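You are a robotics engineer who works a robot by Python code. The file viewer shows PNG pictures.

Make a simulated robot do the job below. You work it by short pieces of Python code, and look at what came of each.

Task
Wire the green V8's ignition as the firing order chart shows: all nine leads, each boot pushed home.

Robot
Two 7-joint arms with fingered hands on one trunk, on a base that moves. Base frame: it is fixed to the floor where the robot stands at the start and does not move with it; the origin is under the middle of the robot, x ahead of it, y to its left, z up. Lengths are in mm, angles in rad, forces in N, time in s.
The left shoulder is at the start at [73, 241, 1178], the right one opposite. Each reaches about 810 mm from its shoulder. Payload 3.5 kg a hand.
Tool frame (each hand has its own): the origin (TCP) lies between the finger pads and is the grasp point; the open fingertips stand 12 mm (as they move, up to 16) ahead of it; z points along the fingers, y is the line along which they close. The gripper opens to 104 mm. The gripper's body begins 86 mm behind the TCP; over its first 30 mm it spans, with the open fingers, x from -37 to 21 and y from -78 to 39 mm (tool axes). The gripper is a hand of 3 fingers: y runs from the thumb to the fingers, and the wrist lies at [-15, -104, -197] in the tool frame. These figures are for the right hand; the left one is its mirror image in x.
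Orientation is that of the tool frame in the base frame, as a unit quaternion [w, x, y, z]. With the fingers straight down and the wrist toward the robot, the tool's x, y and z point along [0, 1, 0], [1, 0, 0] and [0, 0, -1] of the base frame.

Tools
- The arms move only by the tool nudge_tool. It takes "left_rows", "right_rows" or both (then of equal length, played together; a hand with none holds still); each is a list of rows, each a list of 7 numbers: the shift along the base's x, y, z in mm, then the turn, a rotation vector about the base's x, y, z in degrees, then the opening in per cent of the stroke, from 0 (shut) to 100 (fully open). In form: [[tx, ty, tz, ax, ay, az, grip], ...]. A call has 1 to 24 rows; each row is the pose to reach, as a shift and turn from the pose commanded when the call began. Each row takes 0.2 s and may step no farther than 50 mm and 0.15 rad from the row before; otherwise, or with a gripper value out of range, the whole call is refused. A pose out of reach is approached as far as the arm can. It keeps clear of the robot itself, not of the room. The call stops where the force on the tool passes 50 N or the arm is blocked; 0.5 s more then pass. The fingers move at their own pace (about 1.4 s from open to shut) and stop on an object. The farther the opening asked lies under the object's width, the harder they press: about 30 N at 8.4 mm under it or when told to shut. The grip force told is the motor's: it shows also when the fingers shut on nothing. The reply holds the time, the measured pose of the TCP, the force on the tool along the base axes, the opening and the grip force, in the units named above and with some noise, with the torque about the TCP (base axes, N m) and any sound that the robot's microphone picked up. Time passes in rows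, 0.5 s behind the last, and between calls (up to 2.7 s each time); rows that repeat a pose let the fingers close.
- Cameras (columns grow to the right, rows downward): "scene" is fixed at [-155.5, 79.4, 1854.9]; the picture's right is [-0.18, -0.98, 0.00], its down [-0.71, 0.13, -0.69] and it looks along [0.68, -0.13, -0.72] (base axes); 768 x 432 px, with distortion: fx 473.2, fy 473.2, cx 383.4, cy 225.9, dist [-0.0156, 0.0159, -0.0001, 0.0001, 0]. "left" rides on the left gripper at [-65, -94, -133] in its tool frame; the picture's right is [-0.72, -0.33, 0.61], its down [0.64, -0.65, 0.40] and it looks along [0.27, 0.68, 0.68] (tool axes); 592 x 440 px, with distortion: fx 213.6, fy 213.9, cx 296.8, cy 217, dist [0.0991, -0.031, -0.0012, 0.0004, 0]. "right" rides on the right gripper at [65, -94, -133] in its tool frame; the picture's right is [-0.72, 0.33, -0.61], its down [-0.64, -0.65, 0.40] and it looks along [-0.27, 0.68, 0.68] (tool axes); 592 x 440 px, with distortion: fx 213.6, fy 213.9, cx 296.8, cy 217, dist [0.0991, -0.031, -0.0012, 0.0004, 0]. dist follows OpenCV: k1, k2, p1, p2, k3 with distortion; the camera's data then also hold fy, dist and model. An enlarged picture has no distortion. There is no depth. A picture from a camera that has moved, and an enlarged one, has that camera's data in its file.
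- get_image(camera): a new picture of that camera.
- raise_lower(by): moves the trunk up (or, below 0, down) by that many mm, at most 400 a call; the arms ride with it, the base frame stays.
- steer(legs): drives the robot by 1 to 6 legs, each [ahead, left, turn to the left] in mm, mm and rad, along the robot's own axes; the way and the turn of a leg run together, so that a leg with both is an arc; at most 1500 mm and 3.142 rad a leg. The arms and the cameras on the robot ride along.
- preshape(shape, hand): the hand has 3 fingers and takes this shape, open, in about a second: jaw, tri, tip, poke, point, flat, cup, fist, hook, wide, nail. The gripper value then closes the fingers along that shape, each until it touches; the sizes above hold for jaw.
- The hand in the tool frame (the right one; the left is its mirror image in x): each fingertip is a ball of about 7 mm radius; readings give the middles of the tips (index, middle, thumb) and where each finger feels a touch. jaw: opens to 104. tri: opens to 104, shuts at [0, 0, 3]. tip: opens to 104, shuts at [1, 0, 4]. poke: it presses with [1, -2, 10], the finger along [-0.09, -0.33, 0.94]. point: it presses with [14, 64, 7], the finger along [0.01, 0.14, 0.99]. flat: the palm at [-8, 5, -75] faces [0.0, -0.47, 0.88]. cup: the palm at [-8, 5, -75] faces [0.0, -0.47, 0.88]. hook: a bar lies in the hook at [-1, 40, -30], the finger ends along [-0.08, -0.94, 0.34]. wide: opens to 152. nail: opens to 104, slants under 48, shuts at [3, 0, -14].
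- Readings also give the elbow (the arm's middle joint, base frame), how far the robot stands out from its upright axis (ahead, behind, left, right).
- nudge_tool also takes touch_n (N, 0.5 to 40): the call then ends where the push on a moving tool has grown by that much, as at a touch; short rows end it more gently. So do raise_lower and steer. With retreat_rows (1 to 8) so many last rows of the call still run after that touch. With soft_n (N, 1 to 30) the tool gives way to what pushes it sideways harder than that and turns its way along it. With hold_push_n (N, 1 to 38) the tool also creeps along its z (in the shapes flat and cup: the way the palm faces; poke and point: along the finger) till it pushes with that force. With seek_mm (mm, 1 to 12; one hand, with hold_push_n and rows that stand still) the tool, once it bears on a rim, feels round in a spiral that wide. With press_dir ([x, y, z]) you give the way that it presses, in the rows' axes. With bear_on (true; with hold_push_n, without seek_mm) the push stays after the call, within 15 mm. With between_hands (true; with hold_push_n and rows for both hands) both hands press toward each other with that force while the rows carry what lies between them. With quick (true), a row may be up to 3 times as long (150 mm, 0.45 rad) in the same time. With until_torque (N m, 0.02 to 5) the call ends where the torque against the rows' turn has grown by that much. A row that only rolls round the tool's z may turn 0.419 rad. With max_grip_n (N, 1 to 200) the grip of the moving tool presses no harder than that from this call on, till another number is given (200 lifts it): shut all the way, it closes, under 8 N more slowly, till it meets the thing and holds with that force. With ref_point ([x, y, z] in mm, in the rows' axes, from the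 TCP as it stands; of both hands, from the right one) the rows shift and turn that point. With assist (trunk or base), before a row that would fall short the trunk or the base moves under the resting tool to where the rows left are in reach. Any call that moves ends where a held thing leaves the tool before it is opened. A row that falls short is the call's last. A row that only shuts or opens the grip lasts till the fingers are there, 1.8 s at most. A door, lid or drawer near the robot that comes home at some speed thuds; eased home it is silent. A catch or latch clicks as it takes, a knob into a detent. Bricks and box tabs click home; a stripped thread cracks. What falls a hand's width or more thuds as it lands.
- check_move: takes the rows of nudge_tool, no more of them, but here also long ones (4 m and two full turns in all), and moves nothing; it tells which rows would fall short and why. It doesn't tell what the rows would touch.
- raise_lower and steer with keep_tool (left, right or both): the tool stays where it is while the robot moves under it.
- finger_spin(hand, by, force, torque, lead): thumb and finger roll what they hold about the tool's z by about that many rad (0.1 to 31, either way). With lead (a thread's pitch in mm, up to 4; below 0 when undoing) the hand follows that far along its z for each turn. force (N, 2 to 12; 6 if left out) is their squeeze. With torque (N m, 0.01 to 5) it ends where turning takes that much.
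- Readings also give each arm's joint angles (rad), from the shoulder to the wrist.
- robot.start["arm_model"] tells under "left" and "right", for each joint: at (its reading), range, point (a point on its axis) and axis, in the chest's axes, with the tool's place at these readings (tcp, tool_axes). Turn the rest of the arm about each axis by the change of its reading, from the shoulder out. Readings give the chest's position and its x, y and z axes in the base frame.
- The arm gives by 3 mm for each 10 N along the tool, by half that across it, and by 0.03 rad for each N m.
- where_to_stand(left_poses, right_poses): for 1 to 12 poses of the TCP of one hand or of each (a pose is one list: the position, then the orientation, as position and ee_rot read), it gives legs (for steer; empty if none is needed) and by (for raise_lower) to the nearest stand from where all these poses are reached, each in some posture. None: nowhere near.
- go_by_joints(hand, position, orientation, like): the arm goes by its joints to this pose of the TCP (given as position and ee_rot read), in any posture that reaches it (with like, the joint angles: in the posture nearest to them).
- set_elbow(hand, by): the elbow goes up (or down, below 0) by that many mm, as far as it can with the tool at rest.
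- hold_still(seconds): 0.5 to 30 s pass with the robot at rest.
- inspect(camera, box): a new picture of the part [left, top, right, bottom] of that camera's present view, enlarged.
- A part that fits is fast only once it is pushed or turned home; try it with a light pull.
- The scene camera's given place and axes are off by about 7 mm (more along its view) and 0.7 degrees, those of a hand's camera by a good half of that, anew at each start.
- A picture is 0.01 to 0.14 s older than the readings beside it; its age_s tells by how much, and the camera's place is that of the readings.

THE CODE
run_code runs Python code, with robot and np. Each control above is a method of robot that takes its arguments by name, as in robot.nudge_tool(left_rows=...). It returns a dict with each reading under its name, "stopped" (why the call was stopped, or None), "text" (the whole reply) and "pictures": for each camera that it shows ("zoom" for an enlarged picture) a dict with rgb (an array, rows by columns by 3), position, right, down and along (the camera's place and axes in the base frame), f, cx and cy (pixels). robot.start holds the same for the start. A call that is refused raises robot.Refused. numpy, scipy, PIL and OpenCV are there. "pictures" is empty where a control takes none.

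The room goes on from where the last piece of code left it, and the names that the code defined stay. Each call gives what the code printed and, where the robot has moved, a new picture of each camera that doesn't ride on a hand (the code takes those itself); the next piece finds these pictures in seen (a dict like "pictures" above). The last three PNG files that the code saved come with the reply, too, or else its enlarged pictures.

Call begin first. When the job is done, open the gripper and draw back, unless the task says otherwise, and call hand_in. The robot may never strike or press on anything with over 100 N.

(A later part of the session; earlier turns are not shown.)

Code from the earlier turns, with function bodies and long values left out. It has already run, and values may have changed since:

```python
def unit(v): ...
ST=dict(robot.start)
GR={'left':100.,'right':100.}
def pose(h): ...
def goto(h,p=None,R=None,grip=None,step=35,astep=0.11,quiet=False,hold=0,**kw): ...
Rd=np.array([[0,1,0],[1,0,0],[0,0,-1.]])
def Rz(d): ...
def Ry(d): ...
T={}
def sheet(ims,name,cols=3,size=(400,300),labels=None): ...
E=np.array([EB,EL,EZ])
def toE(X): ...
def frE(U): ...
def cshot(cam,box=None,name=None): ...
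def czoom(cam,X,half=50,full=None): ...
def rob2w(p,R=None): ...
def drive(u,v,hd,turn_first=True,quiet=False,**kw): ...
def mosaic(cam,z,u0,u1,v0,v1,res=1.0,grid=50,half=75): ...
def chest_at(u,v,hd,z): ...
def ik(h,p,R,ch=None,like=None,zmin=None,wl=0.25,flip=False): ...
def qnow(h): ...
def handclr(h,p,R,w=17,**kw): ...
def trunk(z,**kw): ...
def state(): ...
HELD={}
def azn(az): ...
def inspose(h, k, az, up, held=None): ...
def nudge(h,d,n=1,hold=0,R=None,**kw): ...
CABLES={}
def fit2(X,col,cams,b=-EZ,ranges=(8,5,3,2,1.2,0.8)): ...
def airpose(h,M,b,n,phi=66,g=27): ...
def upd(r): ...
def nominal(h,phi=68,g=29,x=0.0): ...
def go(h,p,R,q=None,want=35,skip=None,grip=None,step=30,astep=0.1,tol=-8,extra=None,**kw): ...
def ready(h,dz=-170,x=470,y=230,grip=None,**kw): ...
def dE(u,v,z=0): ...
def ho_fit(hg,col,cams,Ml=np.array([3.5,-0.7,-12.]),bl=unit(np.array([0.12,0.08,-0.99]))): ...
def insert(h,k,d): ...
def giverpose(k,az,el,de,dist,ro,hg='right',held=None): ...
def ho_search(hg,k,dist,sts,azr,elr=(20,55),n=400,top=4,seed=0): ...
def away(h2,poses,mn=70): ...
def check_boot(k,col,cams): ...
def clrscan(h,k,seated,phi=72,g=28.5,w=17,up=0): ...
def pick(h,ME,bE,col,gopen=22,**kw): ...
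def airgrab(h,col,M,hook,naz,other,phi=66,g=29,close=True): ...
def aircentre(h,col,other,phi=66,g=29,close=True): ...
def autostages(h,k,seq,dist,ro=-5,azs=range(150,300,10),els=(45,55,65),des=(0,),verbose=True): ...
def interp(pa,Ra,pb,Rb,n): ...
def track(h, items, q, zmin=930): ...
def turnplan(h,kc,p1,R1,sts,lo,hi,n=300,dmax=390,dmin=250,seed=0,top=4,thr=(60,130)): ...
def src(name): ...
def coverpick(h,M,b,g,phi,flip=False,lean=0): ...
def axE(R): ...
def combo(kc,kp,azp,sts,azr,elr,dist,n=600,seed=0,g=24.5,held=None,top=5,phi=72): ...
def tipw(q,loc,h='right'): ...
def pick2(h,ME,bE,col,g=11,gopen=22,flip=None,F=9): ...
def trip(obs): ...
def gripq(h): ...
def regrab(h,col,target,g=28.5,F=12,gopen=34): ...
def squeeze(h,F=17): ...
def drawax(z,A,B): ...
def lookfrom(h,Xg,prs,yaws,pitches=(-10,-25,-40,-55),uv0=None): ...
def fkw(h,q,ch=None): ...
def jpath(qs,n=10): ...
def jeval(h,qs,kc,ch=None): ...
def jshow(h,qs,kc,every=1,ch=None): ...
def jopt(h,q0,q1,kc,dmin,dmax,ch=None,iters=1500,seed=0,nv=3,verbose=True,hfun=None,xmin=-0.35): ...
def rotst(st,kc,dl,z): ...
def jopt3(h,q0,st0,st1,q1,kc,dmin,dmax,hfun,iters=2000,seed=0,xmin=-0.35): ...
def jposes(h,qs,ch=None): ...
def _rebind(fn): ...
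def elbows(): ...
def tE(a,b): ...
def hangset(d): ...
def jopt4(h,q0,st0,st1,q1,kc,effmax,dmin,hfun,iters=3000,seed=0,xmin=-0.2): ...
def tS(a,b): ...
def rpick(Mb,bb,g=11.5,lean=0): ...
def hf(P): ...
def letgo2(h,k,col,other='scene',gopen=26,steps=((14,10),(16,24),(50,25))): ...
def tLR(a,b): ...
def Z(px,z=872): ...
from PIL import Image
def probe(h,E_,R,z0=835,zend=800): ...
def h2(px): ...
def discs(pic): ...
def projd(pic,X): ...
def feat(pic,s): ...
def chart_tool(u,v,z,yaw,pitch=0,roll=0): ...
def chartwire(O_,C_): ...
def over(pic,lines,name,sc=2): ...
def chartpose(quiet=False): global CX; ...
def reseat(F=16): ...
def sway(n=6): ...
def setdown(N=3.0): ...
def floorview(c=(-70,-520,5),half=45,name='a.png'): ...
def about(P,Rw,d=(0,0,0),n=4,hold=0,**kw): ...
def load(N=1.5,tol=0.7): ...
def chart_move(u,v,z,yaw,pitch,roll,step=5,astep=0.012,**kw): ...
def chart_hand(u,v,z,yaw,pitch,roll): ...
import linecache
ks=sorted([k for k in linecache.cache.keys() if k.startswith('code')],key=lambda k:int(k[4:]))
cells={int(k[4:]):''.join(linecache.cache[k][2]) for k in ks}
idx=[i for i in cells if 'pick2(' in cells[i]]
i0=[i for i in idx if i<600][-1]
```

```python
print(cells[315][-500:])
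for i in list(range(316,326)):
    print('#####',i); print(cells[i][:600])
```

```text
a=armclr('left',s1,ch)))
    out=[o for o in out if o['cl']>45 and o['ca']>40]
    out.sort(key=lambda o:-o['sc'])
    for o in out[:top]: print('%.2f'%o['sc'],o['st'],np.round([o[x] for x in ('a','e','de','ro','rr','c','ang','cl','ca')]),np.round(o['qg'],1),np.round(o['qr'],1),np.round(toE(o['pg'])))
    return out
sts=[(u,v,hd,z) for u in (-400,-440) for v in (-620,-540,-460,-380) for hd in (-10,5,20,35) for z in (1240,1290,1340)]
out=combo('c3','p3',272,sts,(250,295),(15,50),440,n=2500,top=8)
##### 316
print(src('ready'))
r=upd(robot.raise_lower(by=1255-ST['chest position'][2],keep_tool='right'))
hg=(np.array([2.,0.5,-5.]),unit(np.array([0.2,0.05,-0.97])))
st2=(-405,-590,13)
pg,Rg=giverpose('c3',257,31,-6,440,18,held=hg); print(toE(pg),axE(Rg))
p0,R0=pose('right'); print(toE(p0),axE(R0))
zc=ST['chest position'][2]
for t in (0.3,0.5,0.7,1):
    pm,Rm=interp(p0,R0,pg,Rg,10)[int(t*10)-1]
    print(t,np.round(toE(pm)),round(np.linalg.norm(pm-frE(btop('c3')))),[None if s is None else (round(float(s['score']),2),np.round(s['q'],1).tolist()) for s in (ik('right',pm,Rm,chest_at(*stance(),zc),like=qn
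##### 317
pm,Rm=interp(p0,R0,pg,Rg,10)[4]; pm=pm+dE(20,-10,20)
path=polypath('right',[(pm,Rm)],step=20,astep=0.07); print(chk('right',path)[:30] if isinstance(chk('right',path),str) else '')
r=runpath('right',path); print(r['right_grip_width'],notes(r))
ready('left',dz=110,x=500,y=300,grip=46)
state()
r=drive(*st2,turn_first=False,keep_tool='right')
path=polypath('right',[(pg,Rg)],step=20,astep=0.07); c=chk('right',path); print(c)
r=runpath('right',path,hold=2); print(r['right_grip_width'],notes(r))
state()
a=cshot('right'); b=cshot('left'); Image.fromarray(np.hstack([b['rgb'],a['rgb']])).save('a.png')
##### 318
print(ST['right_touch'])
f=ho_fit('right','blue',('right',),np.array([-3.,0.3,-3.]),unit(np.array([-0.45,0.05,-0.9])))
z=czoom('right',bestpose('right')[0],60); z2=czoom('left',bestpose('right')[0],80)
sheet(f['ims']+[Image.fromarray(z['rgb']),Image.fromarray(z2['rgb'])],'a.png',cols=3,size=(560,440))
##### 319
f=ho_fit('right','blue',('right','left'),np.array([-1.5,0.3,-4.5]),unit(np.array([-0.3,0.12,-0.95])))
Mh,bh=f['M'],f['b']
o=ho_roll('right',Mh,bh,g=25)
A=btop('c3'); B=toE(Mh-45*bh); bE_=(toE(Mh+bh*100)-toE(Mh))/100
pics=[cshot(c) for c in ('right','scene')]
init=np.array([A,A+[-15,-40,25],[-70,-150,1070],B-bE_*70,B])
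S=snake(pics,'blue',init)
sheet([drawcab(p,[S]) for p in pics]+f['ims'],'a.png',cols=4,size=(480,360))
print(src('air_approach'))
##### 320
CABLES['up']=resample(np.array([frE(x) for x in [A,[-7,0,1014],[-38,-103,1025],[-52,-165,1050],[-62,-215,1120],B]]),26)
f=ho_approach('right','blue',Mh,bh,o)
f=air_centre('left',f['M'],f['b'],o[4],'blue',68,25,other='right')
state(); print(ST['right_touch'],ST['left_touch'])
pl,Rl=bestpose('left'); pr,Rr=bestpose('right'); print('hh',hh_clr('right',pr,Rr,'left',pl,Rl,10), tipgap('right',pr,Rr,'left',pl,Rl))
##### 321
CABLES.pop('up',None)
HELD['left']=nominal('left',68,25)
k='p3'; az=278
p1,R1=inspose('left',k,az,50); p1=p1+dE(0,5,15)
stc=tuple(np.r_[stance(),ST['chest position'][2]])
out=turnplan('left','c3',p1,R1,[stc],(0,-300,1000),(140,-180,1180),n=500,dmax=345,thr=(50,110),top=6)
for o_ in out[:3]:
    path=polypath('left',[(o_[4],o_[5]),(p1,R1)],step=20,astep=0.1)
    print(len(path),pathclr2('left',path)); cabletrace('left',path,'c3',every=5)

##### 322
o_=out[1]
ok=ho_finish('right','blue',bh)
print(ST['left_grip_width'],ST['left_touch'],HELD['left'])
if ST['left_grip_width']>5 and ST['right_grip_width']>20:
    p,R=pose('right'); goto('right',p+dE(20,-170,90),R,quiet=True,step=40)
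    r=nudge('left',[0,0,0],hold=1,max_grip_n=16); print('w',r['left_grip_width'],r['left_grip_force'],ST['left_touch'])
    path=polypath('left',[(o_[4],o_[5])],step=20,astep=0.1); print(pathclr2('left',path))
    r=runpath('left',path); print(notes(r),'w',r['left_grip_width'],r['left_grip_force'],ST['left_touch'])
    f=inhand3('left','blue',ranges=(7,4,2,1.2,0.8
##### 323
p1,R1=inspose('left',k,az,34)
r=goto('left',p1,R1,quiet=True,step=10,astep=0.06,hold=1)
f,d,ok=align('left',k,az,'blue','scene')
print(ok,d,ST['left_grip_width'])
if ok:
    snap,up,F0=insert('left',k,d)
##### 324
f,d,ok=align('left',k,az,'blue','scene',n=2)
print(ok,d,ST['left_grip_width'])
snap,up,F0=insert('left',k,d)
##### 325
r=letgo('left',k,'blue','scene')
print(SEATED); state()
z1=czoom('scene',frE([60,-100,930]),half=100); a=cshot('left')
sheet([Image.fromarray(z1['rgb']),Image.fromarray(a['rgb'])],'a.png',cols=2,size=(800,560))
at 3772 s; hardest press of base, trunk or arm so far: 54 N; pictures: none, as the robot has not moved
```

```python
upd(robot.preshape(shape='tip',hand='right')); GR['right']=22
ready('left',dz=-40,x=420,y=400,grip=46)
drive(-430,-510,0)
trunk(1310)
state()
mosaic('right',807,-20,260,-820,-520,0.4).save('a.png')
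```

```text
stance [-427.785 -511.495   -0.283] stop None t 3778.6 [('hardest press of base, trunk or arm so far', '54 N'), ('stops so far', '2, the hardest at 52 N')]
  * hardest press of base, trunk or arm so far 54 N
  * stops so far 2, the hardest at 52 N
t 3781 stance [-428. -511.   -0.] chest z 1310.9
  L E [ -11.7 -110.6 1268.9] F [-0.1, -0.4, -0.1] w 45.0 gf 0.0 q [ 0.87  1.79 -0.5   2.    1.96 -0.89 -0.14]
  R E [  39.5 -743.9 1141. ] F [-0.8, -0.4, 0.5] w 97.9 gf 0.2 q [ 0.6   0.92 -0.31  2.24  0.94 -1.3   0.38]
at 3785 s; hardest press of base, trunk or arm so far: 54 N; pictures: scene, a.png
```

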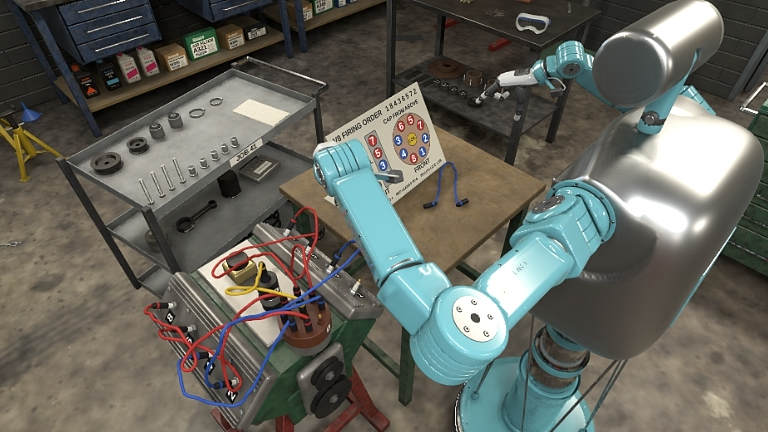

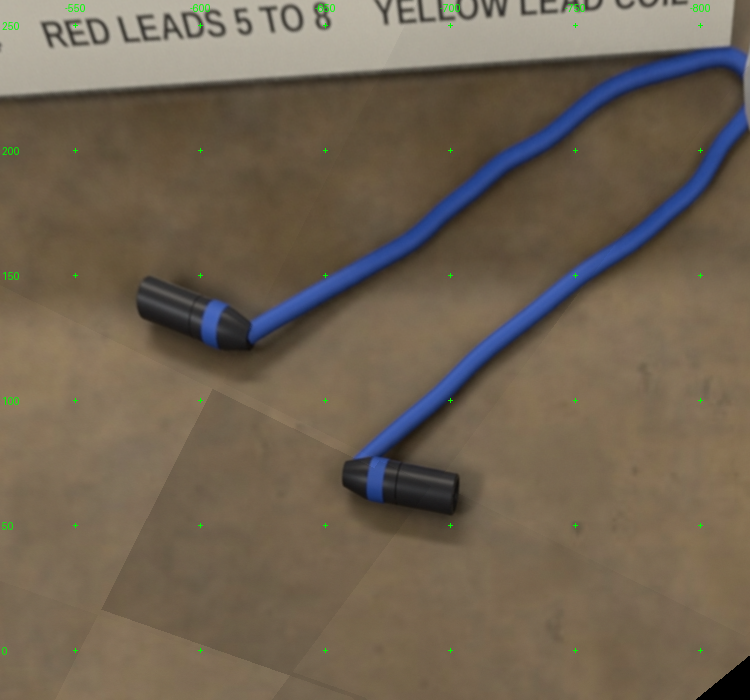

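```python
ok,fa=pick2('right',(142,-577),(0.34,0.94),'blue',g=11.5)
print(ok); state()
```

```text
boot E [ 140.8 -578.8  807.8] [ 0.361  0.932 -0.005] edges 60 62
  score 0.41 False [ 0.9  0.1 -1.2  1.2  0.2 -1.3  1.4]
boot E [ 140.4 -579.8  807.8] [ 0.377  0.926 -0.003] edges 53 54
  down at z 813.2 lat [ 0.6 -0.3] touch [[2.4, 20.2, 12.9], None, None]
  w 11.9 9.4 [[0.3, 7.4, 5.2], None, [1.2, -8.4, 3.3]]
  lifted w 11.9 9.3 [[0.3, 6.8, 4.0], None, [-0.1, -7.8, 2.7]] ['hardest press of base, trunk or arm so far: 54 N', 'stops so far: 2, the hardest at 52 N']
True
t 3799 stance [-428. -511.   -0.] chest z 1310.6
  L E [ -11.2 -111.1 1269.3] F [0.3, -0.1, -0.1] w 45.0 gf 0.1 q [ 0.87  1.79 -0.5   2.    1.96 -0.89 -0.14]
  R E [ 136.2 -590.2  835.8] F [1.1, -0.3, -0.2] w 11.9 gf 9.3 q [ 0.73  0.01 -0.87  1.01 -0.1  -1.22  1.23]
at 3799 s; hardest press of base, trunk or arm so far: 54 N; pictures: scene, 5256_zoom.png, 5259_zoom.png
```

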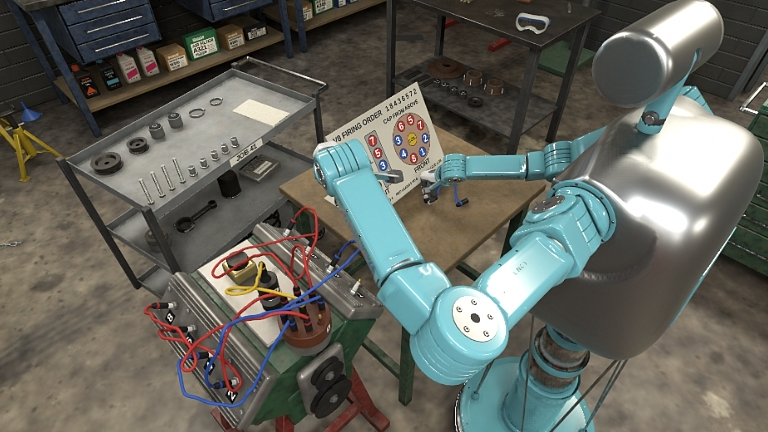

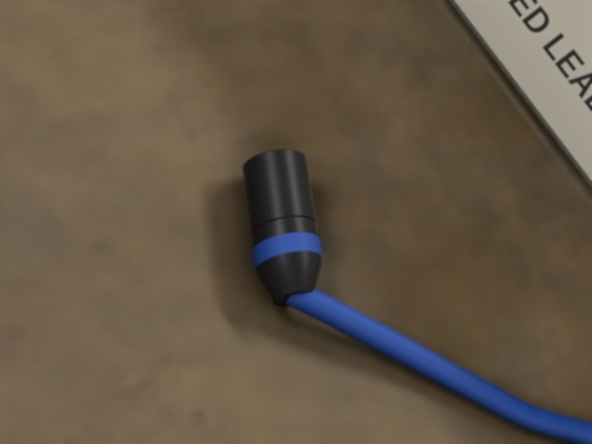

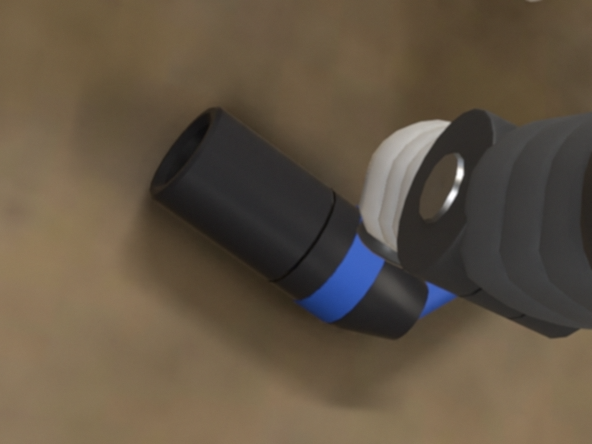

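```python
p,R=pose('right')
r=goto('right',frE([115,-630,930]),R,step=15,quiet=True,max_grip_n=8)
r=goto('right',frE([90,-660,1100]),R,step=20,quiet=True); print(ST['right_grip_width'],ST['right_touch'])
trunk(1465); state()
HELD['left']=nominal('left',68,27); k='c1'
for a in range(180,280,10):
    p,R=inspose('left',k,a,0); p2,R2=inspose('left',k,a,30)
    print(a,np.round(handclr('left',p,R),1),np.round(handclr('left',p,R,w=24),1),np.round(handclr('left',p2,R2),1),'x',axE(R)[0],'y',axE(R)[1])
```

```text
11.0 [[1.5, 7.9, 3.6], None, [0.2, -7.2, 2.4]]
  * right_touch [[1.1, 8.2, 3.8], None, [-0.3, -7.2, 2.9]]
  * hardest press of base, trunk or arm so far 54 N
  * stops so far 2, the hardest at 52 N
t 3806 stance [-428. -512.   -0.] chest z 1465.3
  L E [ -10.4 -110.9 1423.5] F [0.7, 0.3, 0.3] w 45.0 gf 0.0 q [ 0.82  1.68 -0.45  1.95  1.86 -0.97 -0.1 ]
  R E [  89.7 -660.2 1255.3] F [0.4, -0.4, -1.5] w 11.0 gf 8.1 q [ 0.81  0.13 -0.52  1.78  0.01 -1.99  0.8 ]
180 [-10.3  17. ] [-12.7  17. ] [-0.2 46.3] x [0.0, -0.93, 0.37] y [-1.0, 0.0, 0.0]
190 [-6.3 17.8] [-8.4 17.8] [-0.3 46.8] x [0.16, -0.91, 0.37] y [-0.98, -0.17, 0.0]
200 [-1.7 28.1] [-4.1 28.1] [ 2.6 55.2] x [0.32, -0.87, 0.37] y [-0.94, -0.34, 0.0]
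210 [ 1.9 30.6] [-0.2 30.6] [ 6.7 58. ] x [0.46, -0.8, 0.37] y [-0.87, -0.5, 0.0]
220 [-2.  32.7] [-1.6 32.7] [ 7.7 60.1] x [0.6, -0.71, 0.37] y [-0.77, -0.64, 0.0]
230 [-6.9 35.4] [-7.3 35.4] [ 2.8 62.4] x [0.71, -0.6, 0.37] y [-0.64, -0.77, 0.0]
240 [-8.8 38.3] [-9.8 38.3] [-1.8 64.8] x [0.8, -0.46, 0.37] y [-0.5, -0.87, 0.0]
250 [-12.7  41.6] [-10.9  41.6] [-5.5 67. ] x [0.87, -0.32, 0.37] y [-0.34, -0.94, 0.0]
260 [-8.4 43.7] [-11.   43.7] [-6.  68.2] x [0.91, -0.16, 0.37] y [-0.17, -0.98, 0.0]
270 [-5.4 41.2] [-8.2 41.2] [-2.9 66.4] x [0.93, 0.0, 0.37] y [-0.0, -1.0, 0.0]
at 3806 s; hardest press of base, trunk or arm so far: 54 N; pictures: scene
```

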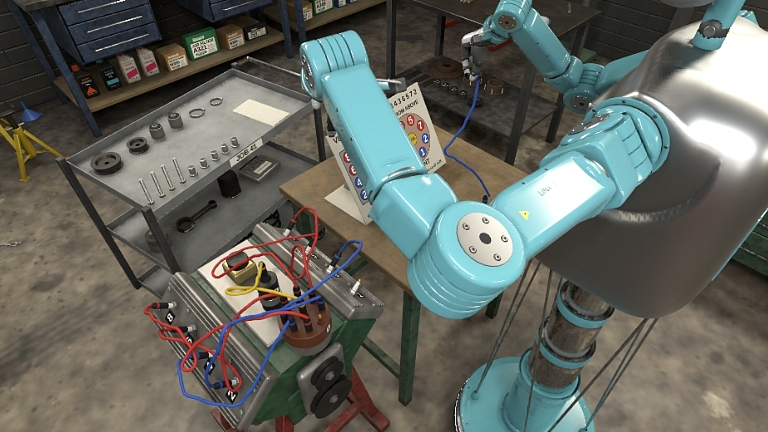

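```python
sv_=dict(CABLES)
for g_ in (27,29):
  HELD['left']=nominal('left',68,g_)
  for a in list(range(204,226,4))+[290,300,310,320,330,120,130,140,150]:
    p,R=inspose('left',k,a,0); c1_=handclr('left',p,R); c2_=handclr('left',p,R,w=23)
    CABLES.clear(); c3_=handclr('left',p,R); c4_=handclr('left',p,R,w=23); CABLES.update(sv_)
    print(g_,a,np.round([c1_[0],c2_[0],c1_[1],c3_[0],c4_[0]],1))
z1=czoom('scene',T['c1']+[0,0,30],half=45); over(z1,[CABLES[x] for x in CABLES],'a.png')
print({k_:toE(v).round(1).tolist() for k_,v in T.items() if k_[0]=='c'})
```

```text
27 204 [-0.2 -2.4 29.1 -0.2 -2.4]
27 208 [ 1.2 -0.8 30.2  1.2 -0.8]
27 212 [ 2.3  1.  31.   2.7  1. ]
27 216 [ 0.2  0.4 31.8  3.9  3. ]
27 220 [-2.  -1.7 32.7  1.6  3.1]
27 224 [-4.1 -4.  33.7 -0.6  0.9]
27 290 [-7.6 -8.7 36.2 -7.6 -8.7]
27 300 [-11.2 -11.8  33.8 -11.2 -11.8]
27 310 [-9.3 -9.2 31.6 -8.7 -9.2]
27 320 [-6.9 -6.8 29.7 -5.1 -6.8]
27 330 [ -9.  -11.5  28.3  -9.  -11.5]
27 120 [-10.6 -12.1  16.2 -10.6 -12.1]
27 130 [ -9.9 -10.4   8.8  -6.7  -9.1]
27 140 [-11.   -9.   16.9  -4.4  -6.5]
27 150 [-11.4  -9.2  19.9  -1.4  -3. ]
29 204 [ 0.2 -1.7 30.9  0.4 -1.7]
29 208 [ 1.7 -0.1 32.   1.7 -0.1]
29 212 [ 3.   1.6 32.9  3.3  1.6]
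29 216 [ 0.8  1.2 33.7  4.   3.2]
29 220 [-1.4 -1.1 34.6  1.7  3.1]
29 224 [-3.4 -3.3 35.5 -0.6  0.9]
29 290 [-6.4 -7.5 37.9 -6.4 -7.5]
29 300 [-10.2 -10.6  35.6 -10.2 -10.6]
29 310 [-10.4  -8.6  33.4  -8.7  -8.6]
29 320 [-8.2 -6.3 31.6 -4.7 -6.3]
29 330 [ -8.4 -10.6  30.1  -8.4 -10.6]
29 120 [-10.6 -12.1  17.8 -10.6 -12.1]
29 130 [-10.1 -12.2  10.8  -6.3  -8.3]
29 140 [-10.1 -10.3  18.6  -3.6  -5.6]
29 150 [-10.7  -8.8  21.9  -0.8  -2.9]
{'cc': [0.0, 0.0, 976.7], 'coil': [149.8, -0.0, 976.6], 'c8': [-39.7, 16.5, 968.6], 'c4': [-16.4, 39.7, 968.5], 'c3': [16.5, 39.7, 968.6], 'c6': [39.7, 16.4, 968.5], 'c5': [39.7, -16.5, 968.6], 'c7': [16.4, -39.7, 968.6], 'c2': [-16.5, -39.7, 968.7], 'c1': [-39.7, -16.4, 968.7]}
at 3809 s; hardest press of base, trunk or arm so far: 54 N; pictures: a.png
```

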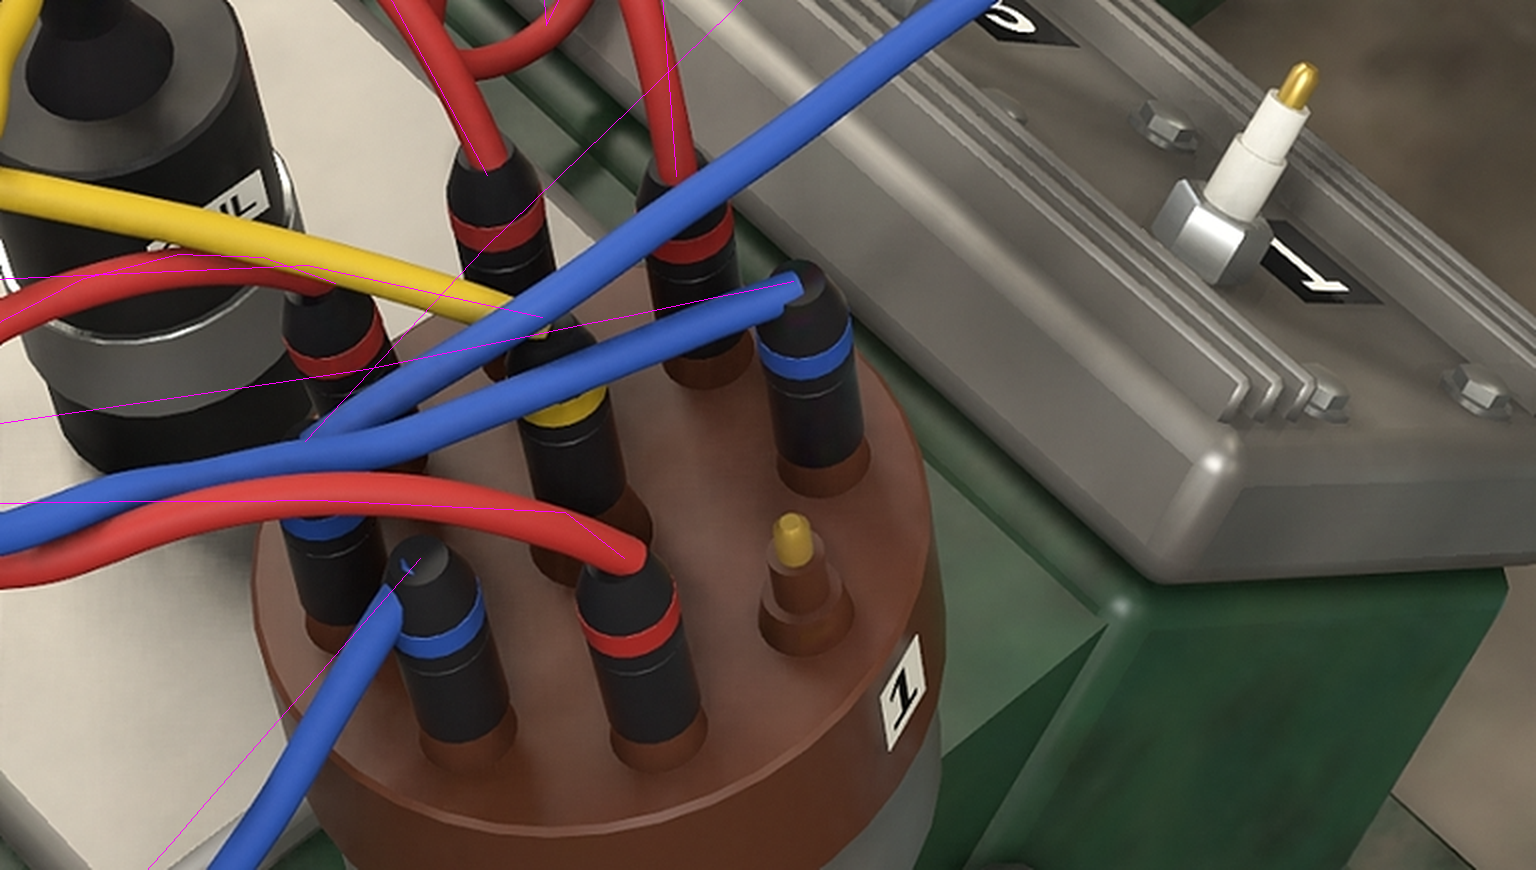

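```python
HELD['left']=nominal('left',68,27); az=215; res_=[]
for u in (-380,-420,-470):
  for v in (-150,-50,50,150,250,350):
    for hd in (0,-15,-30,-45,-60):
      for cz in (1350,1420):
        ch=chest_at(u,v,hd,cz); p,R=inspose('left',k,az,0); s=ik('left',p,R,ch=ch,zmin=1080)
        if s is None: continue
        s6=ik('left',*inspose('left',k,az,70),ch=ch,like=s['q'])
        if s6 is None: continue
        res_.append((round(float(min(s['score'],s6['score'])),2),u,v,hd,cz,s['q'].round(1).tolist(),toE(s['elbow']).round().tolist()))
res_.sort(reverse=True)
for hd in (0,-15,-30,-45,-60):
    for r_ in [x for x in res_ if x[3]==hd][:3]: print(r_)
ready('left',dz=-170,x=420,y=330)
for yaw in (60,80,95):
    pt_,Rt_=rob2w([450,-110,1540],Rz(yaw)@Ry(-22)@Rd); s=ik('right',pt_,Rt_,like=qnow('right')); print(yaw,s and (round(s['score'],2),s['q'].round(1)))
```

```text
(0.41, -380, -50, 0, 1350, [0.8, 0.6, -1.2, 1.8, 1.6, -1.3, -1.7], [-144.0, 327.0, 1168.0])
(0.41, -380, -150, 0, 1350, [0.6, 0.7, -0.8, 1.8, 1.6, -1.5, -1.9], [-203.0, 273.0, 1154.0])
(0.41, -420, -50, 0, 1350, [0.9, 0.5, -1.2, 1.6, 1.6, -1.3, -1.8], [-167.0, 310.0, 1176.0])
(0.41, -380, 50, -15, 1350, [0.8, 0.6, -1.2, 1.9, 1.4, -1.1, -1.4], [-62.0, 364.0, 1164.0])
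(0.41, -380, -50, -15, 1420, [0.4, 0.7, -0.8, 1.8, 1.4, -1.2, -1.8], [-149.0, 321.0, 1199.0])
(0.41, -380, -50, -15, 1350, [0.4, 0.7, -0.7, 2.0, 1.4, -1.4, -1.6], [-139.0, 327.0, 1132.0])
(0.41, -380, 150, -30, 1350, [0.8, 0.6, -1.2, 1.9, 1.3, -1.0, -1.1], [8.0, 373.0, 1164.0])
(0.41, -420, 150, -30, 1350, [0.8, 0.6, -1.1, 1.8, 1.4, -1.0, -1.3], [-27.0, 371.0, 1170.0])
(0.41, -420, 50, -30, 1420, [0.4, 0.7, -0.8, 1.8, 1.4, -1.1, -1.6], [-99.0, 349.0, 1201.0])
(0.42, -420, 250, -45, 1350, [0.9, 0.7, -1.2, 1.7, 1.3, -0.9, -1.0], [29.0, 372.0, 1186.0])
(0.42, -470, 250, -45, 1350, [0.9, 0.7, -1.1, 1.6, 1.5, -0.9, -1.3], [-17.0, 371.0, 1193.0])
(0.41, -380, 250, -45, 1350, [0.8, 0.6, -1.1, 1.8, 1.1, -0.9, -0.9], [56.0, 370.0, 1167.0])
(0.42, -380, 350, -60, 1350, [0.9, 0.7, -1.1, 1.7, 1.1, -0.8, -0.8], [89.0, 362.0, 1187.0])
(0.42, -420, 350, -60, 1350, [0.8, 0.7, -1.0, 1.6, 1.2, -0.9, -1.0], [45.0, 371.0, 1177.0])
(0.42, -470, 350, -60, 1350, [0.8, 0.7, -0.9, 1.5, 1.4, -0.9, -1.2], [1.0, 373.0, 1184.0])
60 (np.float64(0.06), array([ 1.4,  0.6, -0.5,  1.7,  1.6, -1.5,  0. ]))
80 (np.float64(-0.02), array([ 1.5,  0.5, -0.6,  1.5,  1.9, -1.6, -0.4]))
95 (np.float64(-0.12), array([ 1.7,  0.6, -0.9,  1.2,  2.2, -1.6, -0.7]))
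at 3815 s; hardest press of base, trunk or arm so far: 54 N; pictures: scene
```

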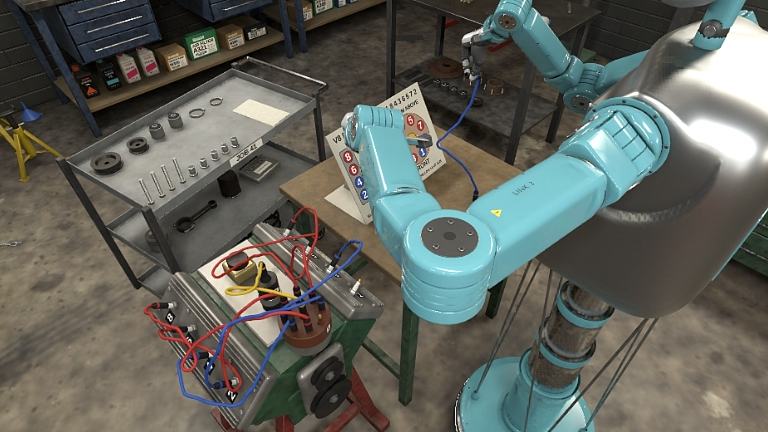

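```python
best=[]
for yaw in (50,70,85):
  for x in (430,480,530):
    for y in (-160,-100):
      for z in (1520,1550):
        for pit in (-20,-30):
          pt_,Rt_=rob2w([x,y,z],Rz(yaw)@Ry(pit)@Rd); s=ik('right',pt_,Rt_)
          if s is not None: best.append((round(float(s['score']),2),yaw,x,y,z,pit,s['q'].round(1).tolist()))
best.sort(reverse=True)
for yaw in (50,70,85): print([b for b in best if b[1]==yaw][:2])
pt_,Rt_=rob2w([500,-110,1540],Rz(70)@Ry(-28)@Rd); s=ik('right',pt_,Rt_); print(s['score'],s['q'])
go('right',pt_,Rt_,q=s['q'],step=12,astep=0.045)
p,R=rob2w([400,130,1230],Rz(-50)@Ry(-20)@Rd); s=ik('left',p,R,like=qnow('left')); print(s['score'],s['q'],toE(p))
go('left',p,R,q=s['q'])
upd(robot.hold_still(seconds=3)); state(); print(ST['right_touch'])
pl=cshot('left'); Image.fromarray(pl['rgb']).resize((1184,880)).save('a.png')
pr=cshot('right'); Image.fromarray(pr['rgb']).resize((1184,880)).save('b.png')
```

```text
[(0.45, 50, 530, -100, 1550, -20, [1.8, 0.6, -1.2, 1.4, 1.7, -1.2, 0.0]), (0.45, 50, 530, -100, 1550, -30, [1.6, 0.7, -0.9, 1.6, 1.6, -1.1, 0.1])]
[(0.45, 70, 530, -100, 1550, -30, [1.8, 0.7, -1.2, 1.3, 2.2, -1.1, -0.6]), (0.45, 70, 530, -100, 1520, -20, [1.8, 0.6, -1.2, 1.2, 2.1, -1.2, -0.5])]
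[(0.45, 85, 530, -160, 1520, -30, [1.7, 0.6, -1.2, 0.9, 2.4, -1.5, -1.0]), (0.45, 85, 480, -100, 1550, -30, [1.7, 0.7, -1.1, 1.3, 2.3, -1.3, -0.7])]
0.44944113319052487 [ 1.648  0.712 -0.966  1.443  2.012 -1.178 -0.414]
0.19524091672606553 [ 0.855  1.103 -1.071  2.275  0.955 -0.675  0.33 ] [ -27.009 -383.446 1230.   ]
t 3830 stance [-428. -511.   -0.] chest z 1464.6
  L E [ -28.2 -383.1 1233.4] F [0.0, 1.4, -0.4] w 45.1 gf 0.1 q [ 0.61  1.01 -0.77  2.28  0.99 -0.81  0.19]
  R E [  72.2 -622.6 1540.2] F [-0.3, -0.2, -1.5] w 12.6 gf 8.1 q [ 1.34  0.27 -0.18  1.43  1.38 -1.72 -0.35]
[[1.1, 6.6, 3.7], None, [0.3, -7.9, 3.2]]
at 3830 s; hardest press of base, trunk or arm so far: 54 N; pictures: scene, a.png, b.png
```

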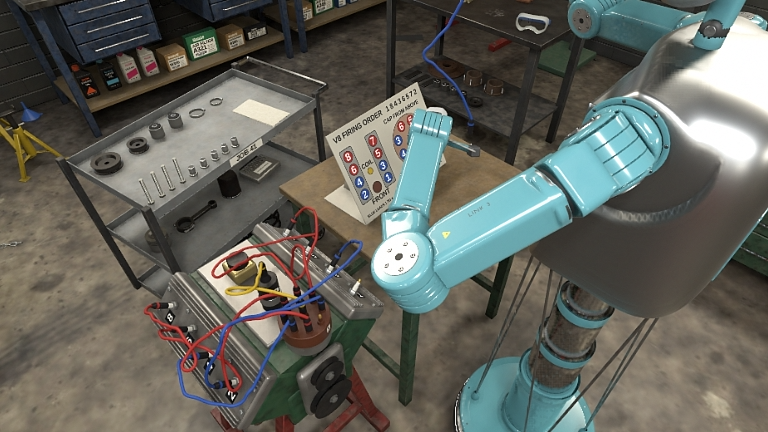

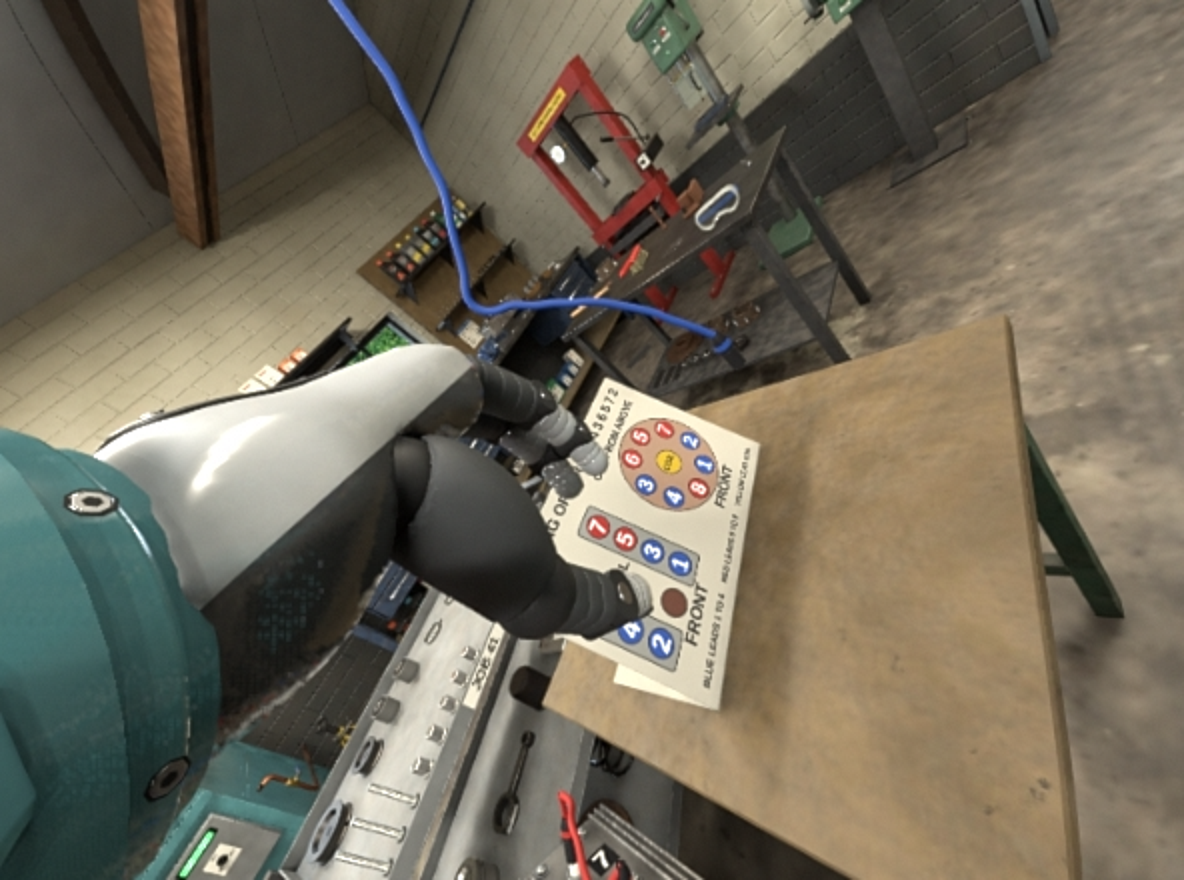

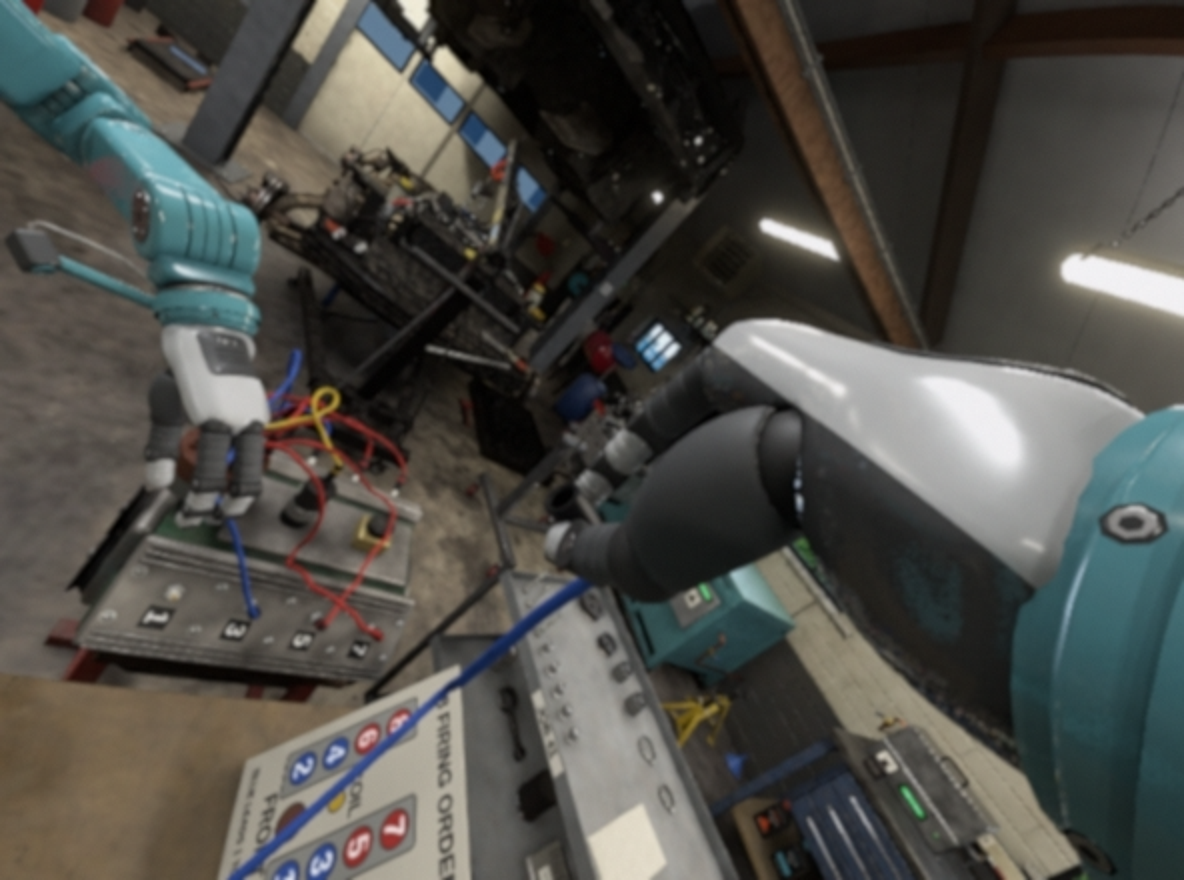

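```python
ps=cshot('scene')
X=trip([(pl,h2((724,345))),(ps,(470.5,124))]); Kk=trip([(pl,h2((475,308))),(ps,(424,55))]); print('band',toE(X).round(),'kink',toE(Kk).round())
print('mid',toE(trip([(pl,h2((620,303))),(ps,(457,88))])).round())
f=fit2(X+[0,0,-10],'blue',('left','scene')); M=f['M']; b=f['b']; print(toE(M),(E@b).round(2),f['n'],f['N'])
ims=f['ims']
f2=ho_fit('right','blue',('right',),Ml=np.array([6,0.,-6]),bl=unit(np.array([0.6,0,-0.8])))
sheet(list(ims)+list(f2['ims'])+[Image.fromarray(czoom('right',pose('right')[0],50)['rgb'])],'a.png',cols=2,size=(600,450))
```

```text
band [  63. -657. 1120.] kink [ 167. -563. 1315.]
mid [ 105. -635. 1222.]
boot at E [  71.7 -672.3 1061.2] axis E [-0.242  0.299 -0.923] edges 22 24
[  71.719 -672.285 1061.244] [-0.24  0.3  -0.92] 22 24
  held [ 24.6 -33.6 -43.6] [ 0.5  -0.48 -0.72] E [  32.  -661.3 1562.6] [-0.73 -0.54  0.41] edges 12 16
at 3830 s; hardest press of base, trunk or arm so far: 54 N; pictures: a.png
```

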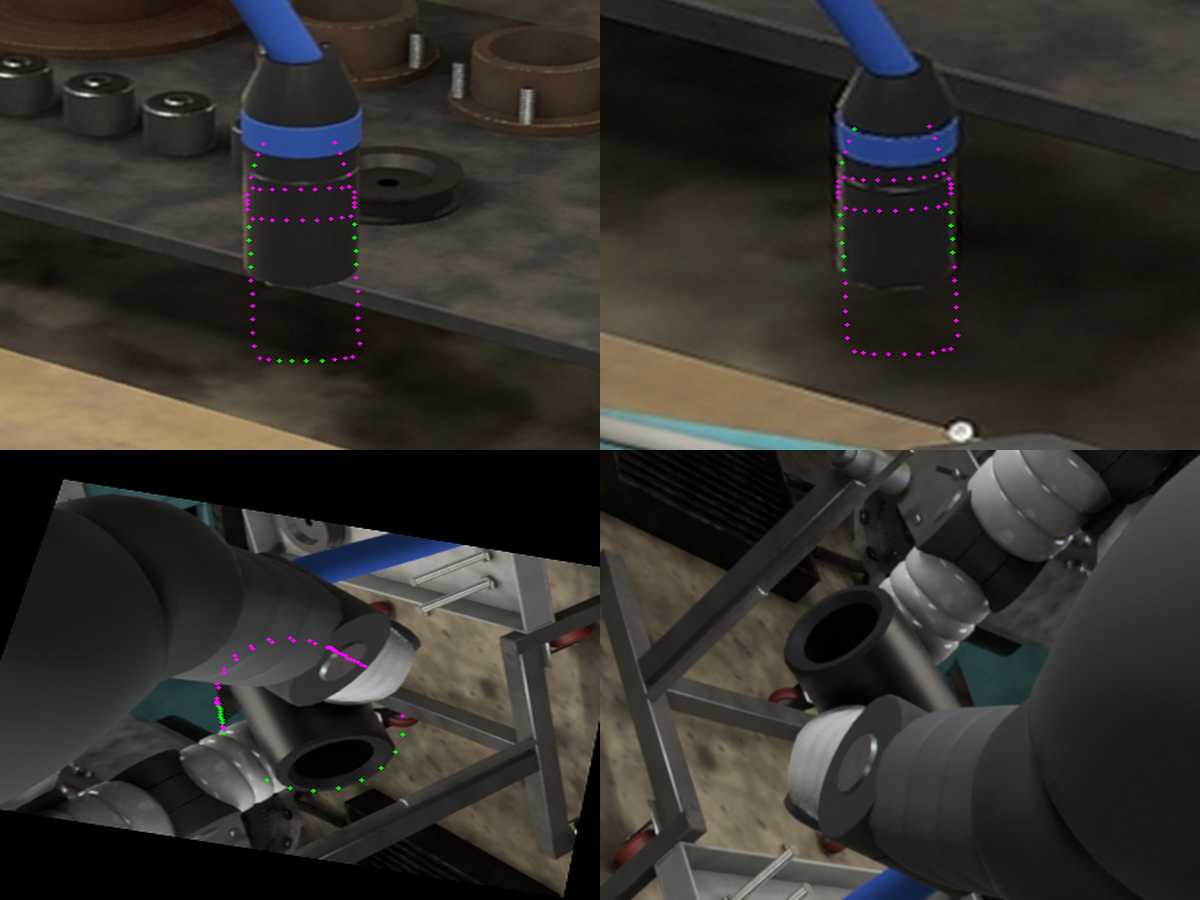

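```python
pl_a=pl; M=frE([63,-657,1087]); naz=-30; n=azn(naz)
CABLES['hang']=np.r_[np.linspace(M,frE([167,-563,1315]),20),np.linspace(frE([167,-563,1315]),pose('right')[0],20)]
p,R=airpose('left',M,np.array([0,0,-1.]),n,68,27)
s=ik('left',p,R,like=np.array([1,0.1,-1.2,0.8,1.7,-1.2,-2.1])); print(s and (s['score'],s['q']))
for dv in (60,120,180):
    s=ik('left',p+dE(-20,dv,0),R,like=np.array([1,0.1,-1.2,0.8,1.7,-1.2,-2.1])); print(dv,s and (round(s['score'],2),s['q'].round(2)))
    s=ik('right',pose('right')[0]+dE(-20,dv,0),pose('right')[1],like=qnow('right')); print('   r',s and (round(s['score'],2),s['q'].round(2)))
```

```text
(np.float64(0.08019043361170286), array([ 1.175, -0.133, -1.377,  0.764,  1.711, -0.949, -1.566]))
60 (np.float64(0.26), array([ 0.94,  0.07, -1.04,  1.16,  1.33, -1.15, -1.44]))
   r (np.float64(0.37), array([ 1.36,  0.27, -0.36,  1.55,  1.42, -1.57, -0.19]))
120 (np.float64(0.28), array([ 0.77,  0.12, -0.73,  1.31,  1.16, -1.38, -1.52]))
   r (np.float64(0.37), array([ 1.37,  0.13, -0.39,  1.52,  1.28, -1.54, -0.15]))
180 (np.float64(0.29), array([ 0.97,  0.44, -1.13,  1.4 ,  1.58, -1.11, -1.52]))
   r (np.float64(0.33), array([ 1.44,  0.07, -0.55,  1.45,  1.28, -1.39, -0.09]))
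at 3830 s; hardest press of base, trunk or arm so far: 54 N; pictures: none, as the robot has not moved
```

```python
d1=dE(-20,130,0)
p,R=airpose('left',M+d1,np.array([0,0,-1.]),n,68,27)
CABLES['hang']=CABLES['hang']+d1
s=ik('left',p-n*80+[0,0,10],R,like=np.array([0.9,0.4,-1.1,1.4,1.55,-1.1,-1.5])); print(s['score'],s['q'])
go('left',p-n*80+[0,0,10],R,q=s['q'],grip=46)
nudge('right',d1,n=12); upd(robot.hold_still(seconds=4))
CABLES.pop('hang'); state()
pl=cshot('left'); Image.fromarray(pl['rgb']).resize((1184,880)).save('a.png')
zs=czoom('scene',M+d1+[0,0,20],half=64); over(zs,[],'b.png')
```

```text
0.3559214939397227 [ 0.885  0.544 -1.143  1.748  1.437 -1.08  -1.267]
t 3840 stance [-428. -511.   -0.] chest z 1467.4
  L E [ -27.2 -488.  1125.1] F [-0.4, -0.1, 0.1] w 45.1 gf 0.0 q [ 0.9   0.55 -1.18  1.74  1.44 -1.05 -1.26]
  R E [  53.1 -493.5 1539.1] F [0.2, 0.1, -0.8] w 12.5 gf 8.3 q [ 1.4   0.2  -0.52  1.53  1.37 -1.42 -0.11]
at 3840 s; hardest press of base, trunk or arm so far: 54 N; pictures: scene, a.png, b.png
```

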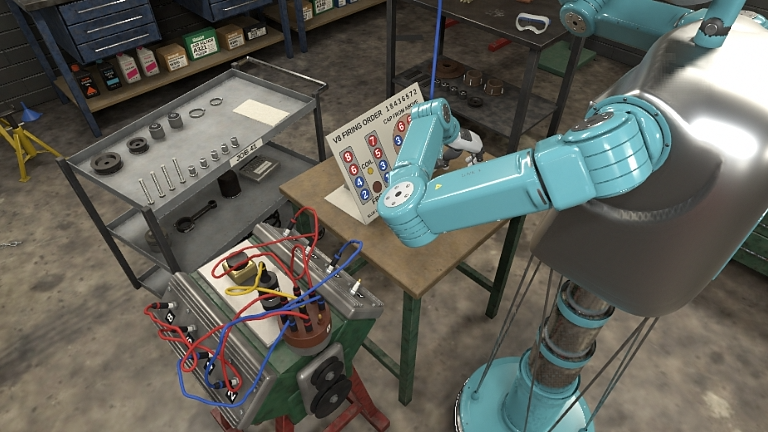

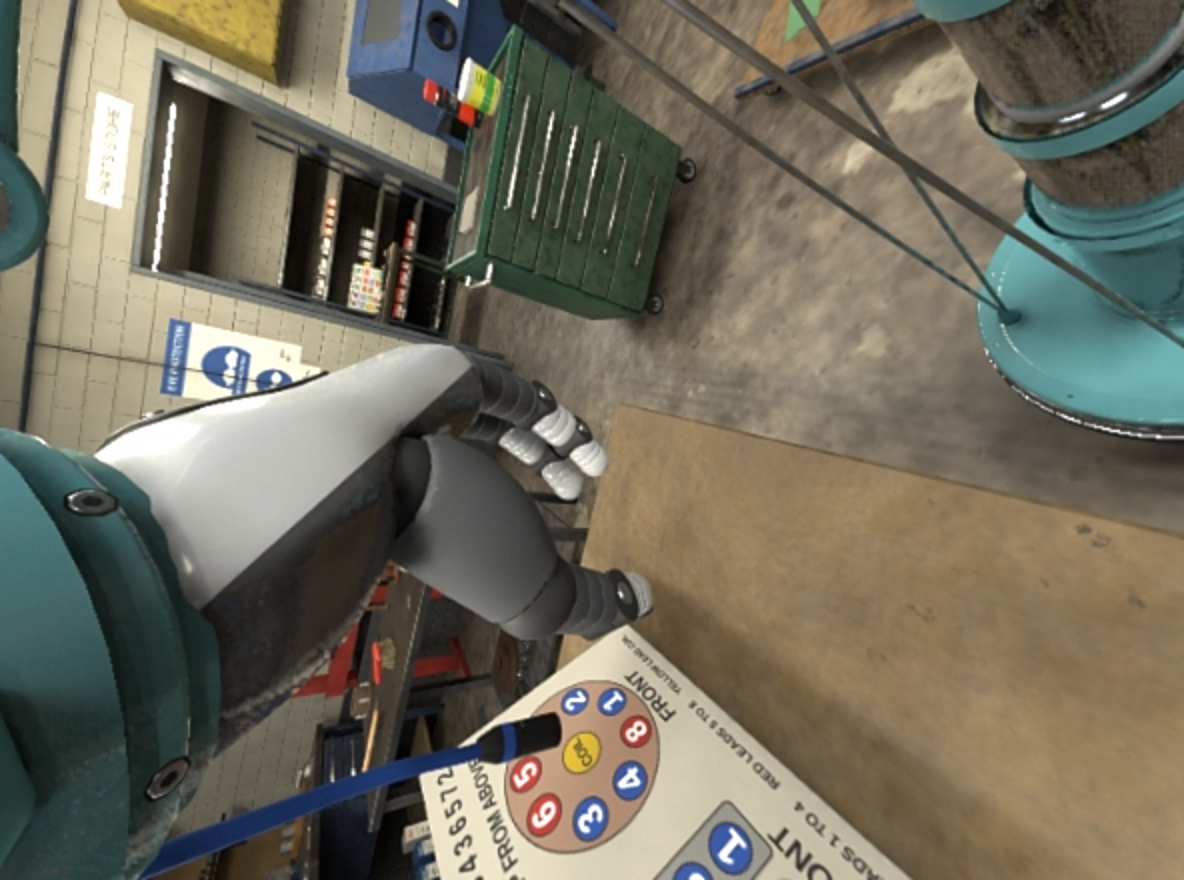

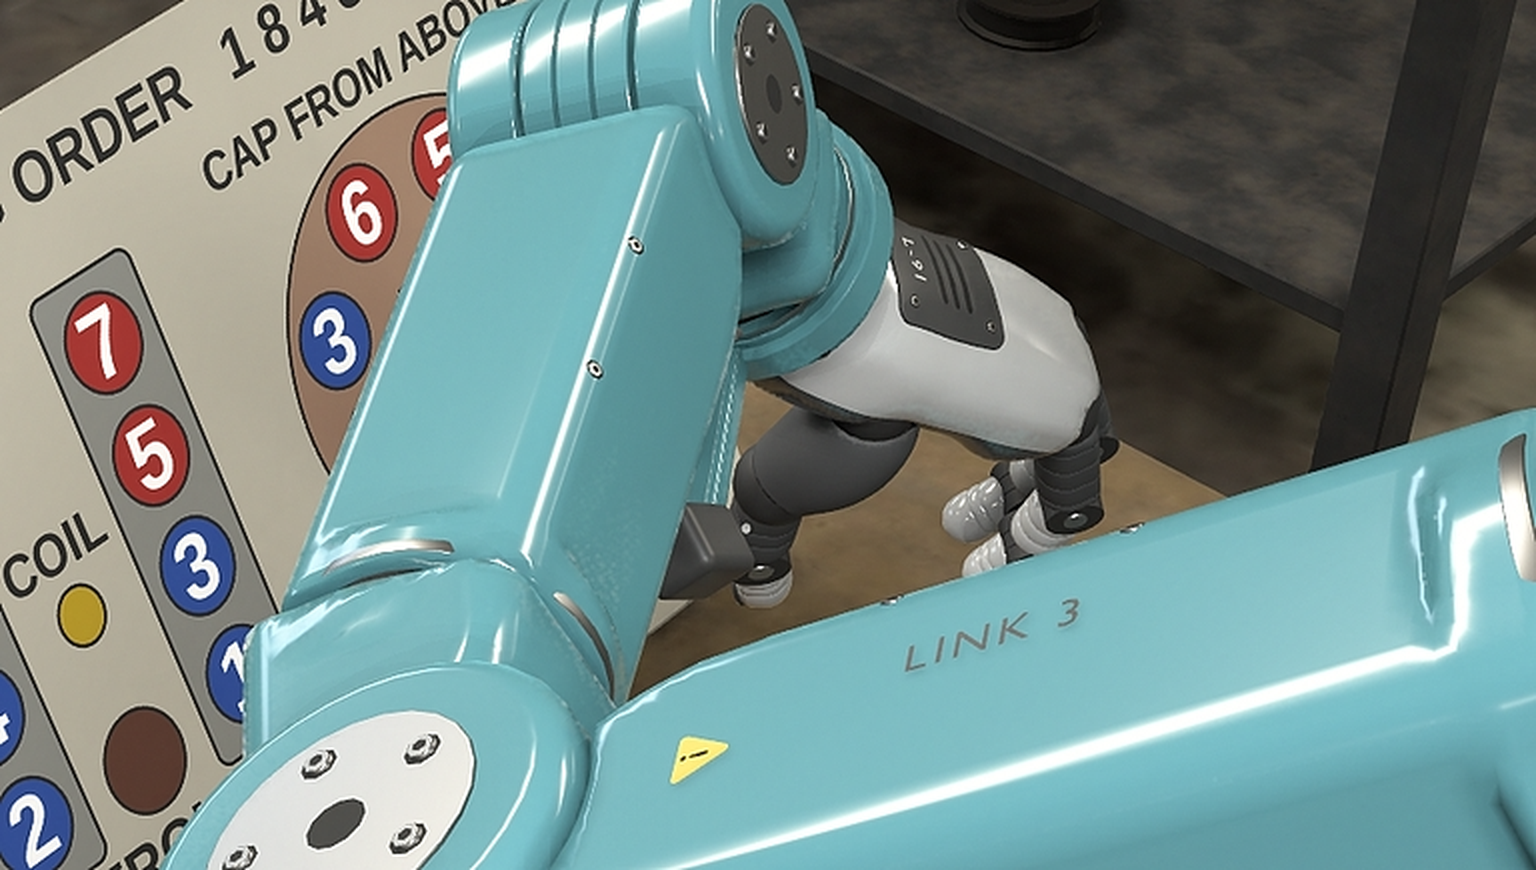

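```python
pl_b=pl
nudge('left',-n*55,n=5); upd(robot.hold_still(seconds=4)); print(ST['left_mean force'],ST['right_mean force'],ST['right_touch'])
pl=cshot('left'); Image.fromarray(pl['rgb']).resize((1184,880)).save('a.png')
pr=cshot('right'); Image.fromarray(pr['rgb']).resize((1184,880)).save('b.png')
```

```text
[0.05, 0.0, -0.16] [-0.11, 0.0, -0.7] [[1.1, 6.8, 3.6], None, [0.2, -8.1, 3.3]]
at 3845 s; hardest press of base, trunk or arm so far: 54 N; pictures: scene, a.png, b.png
```

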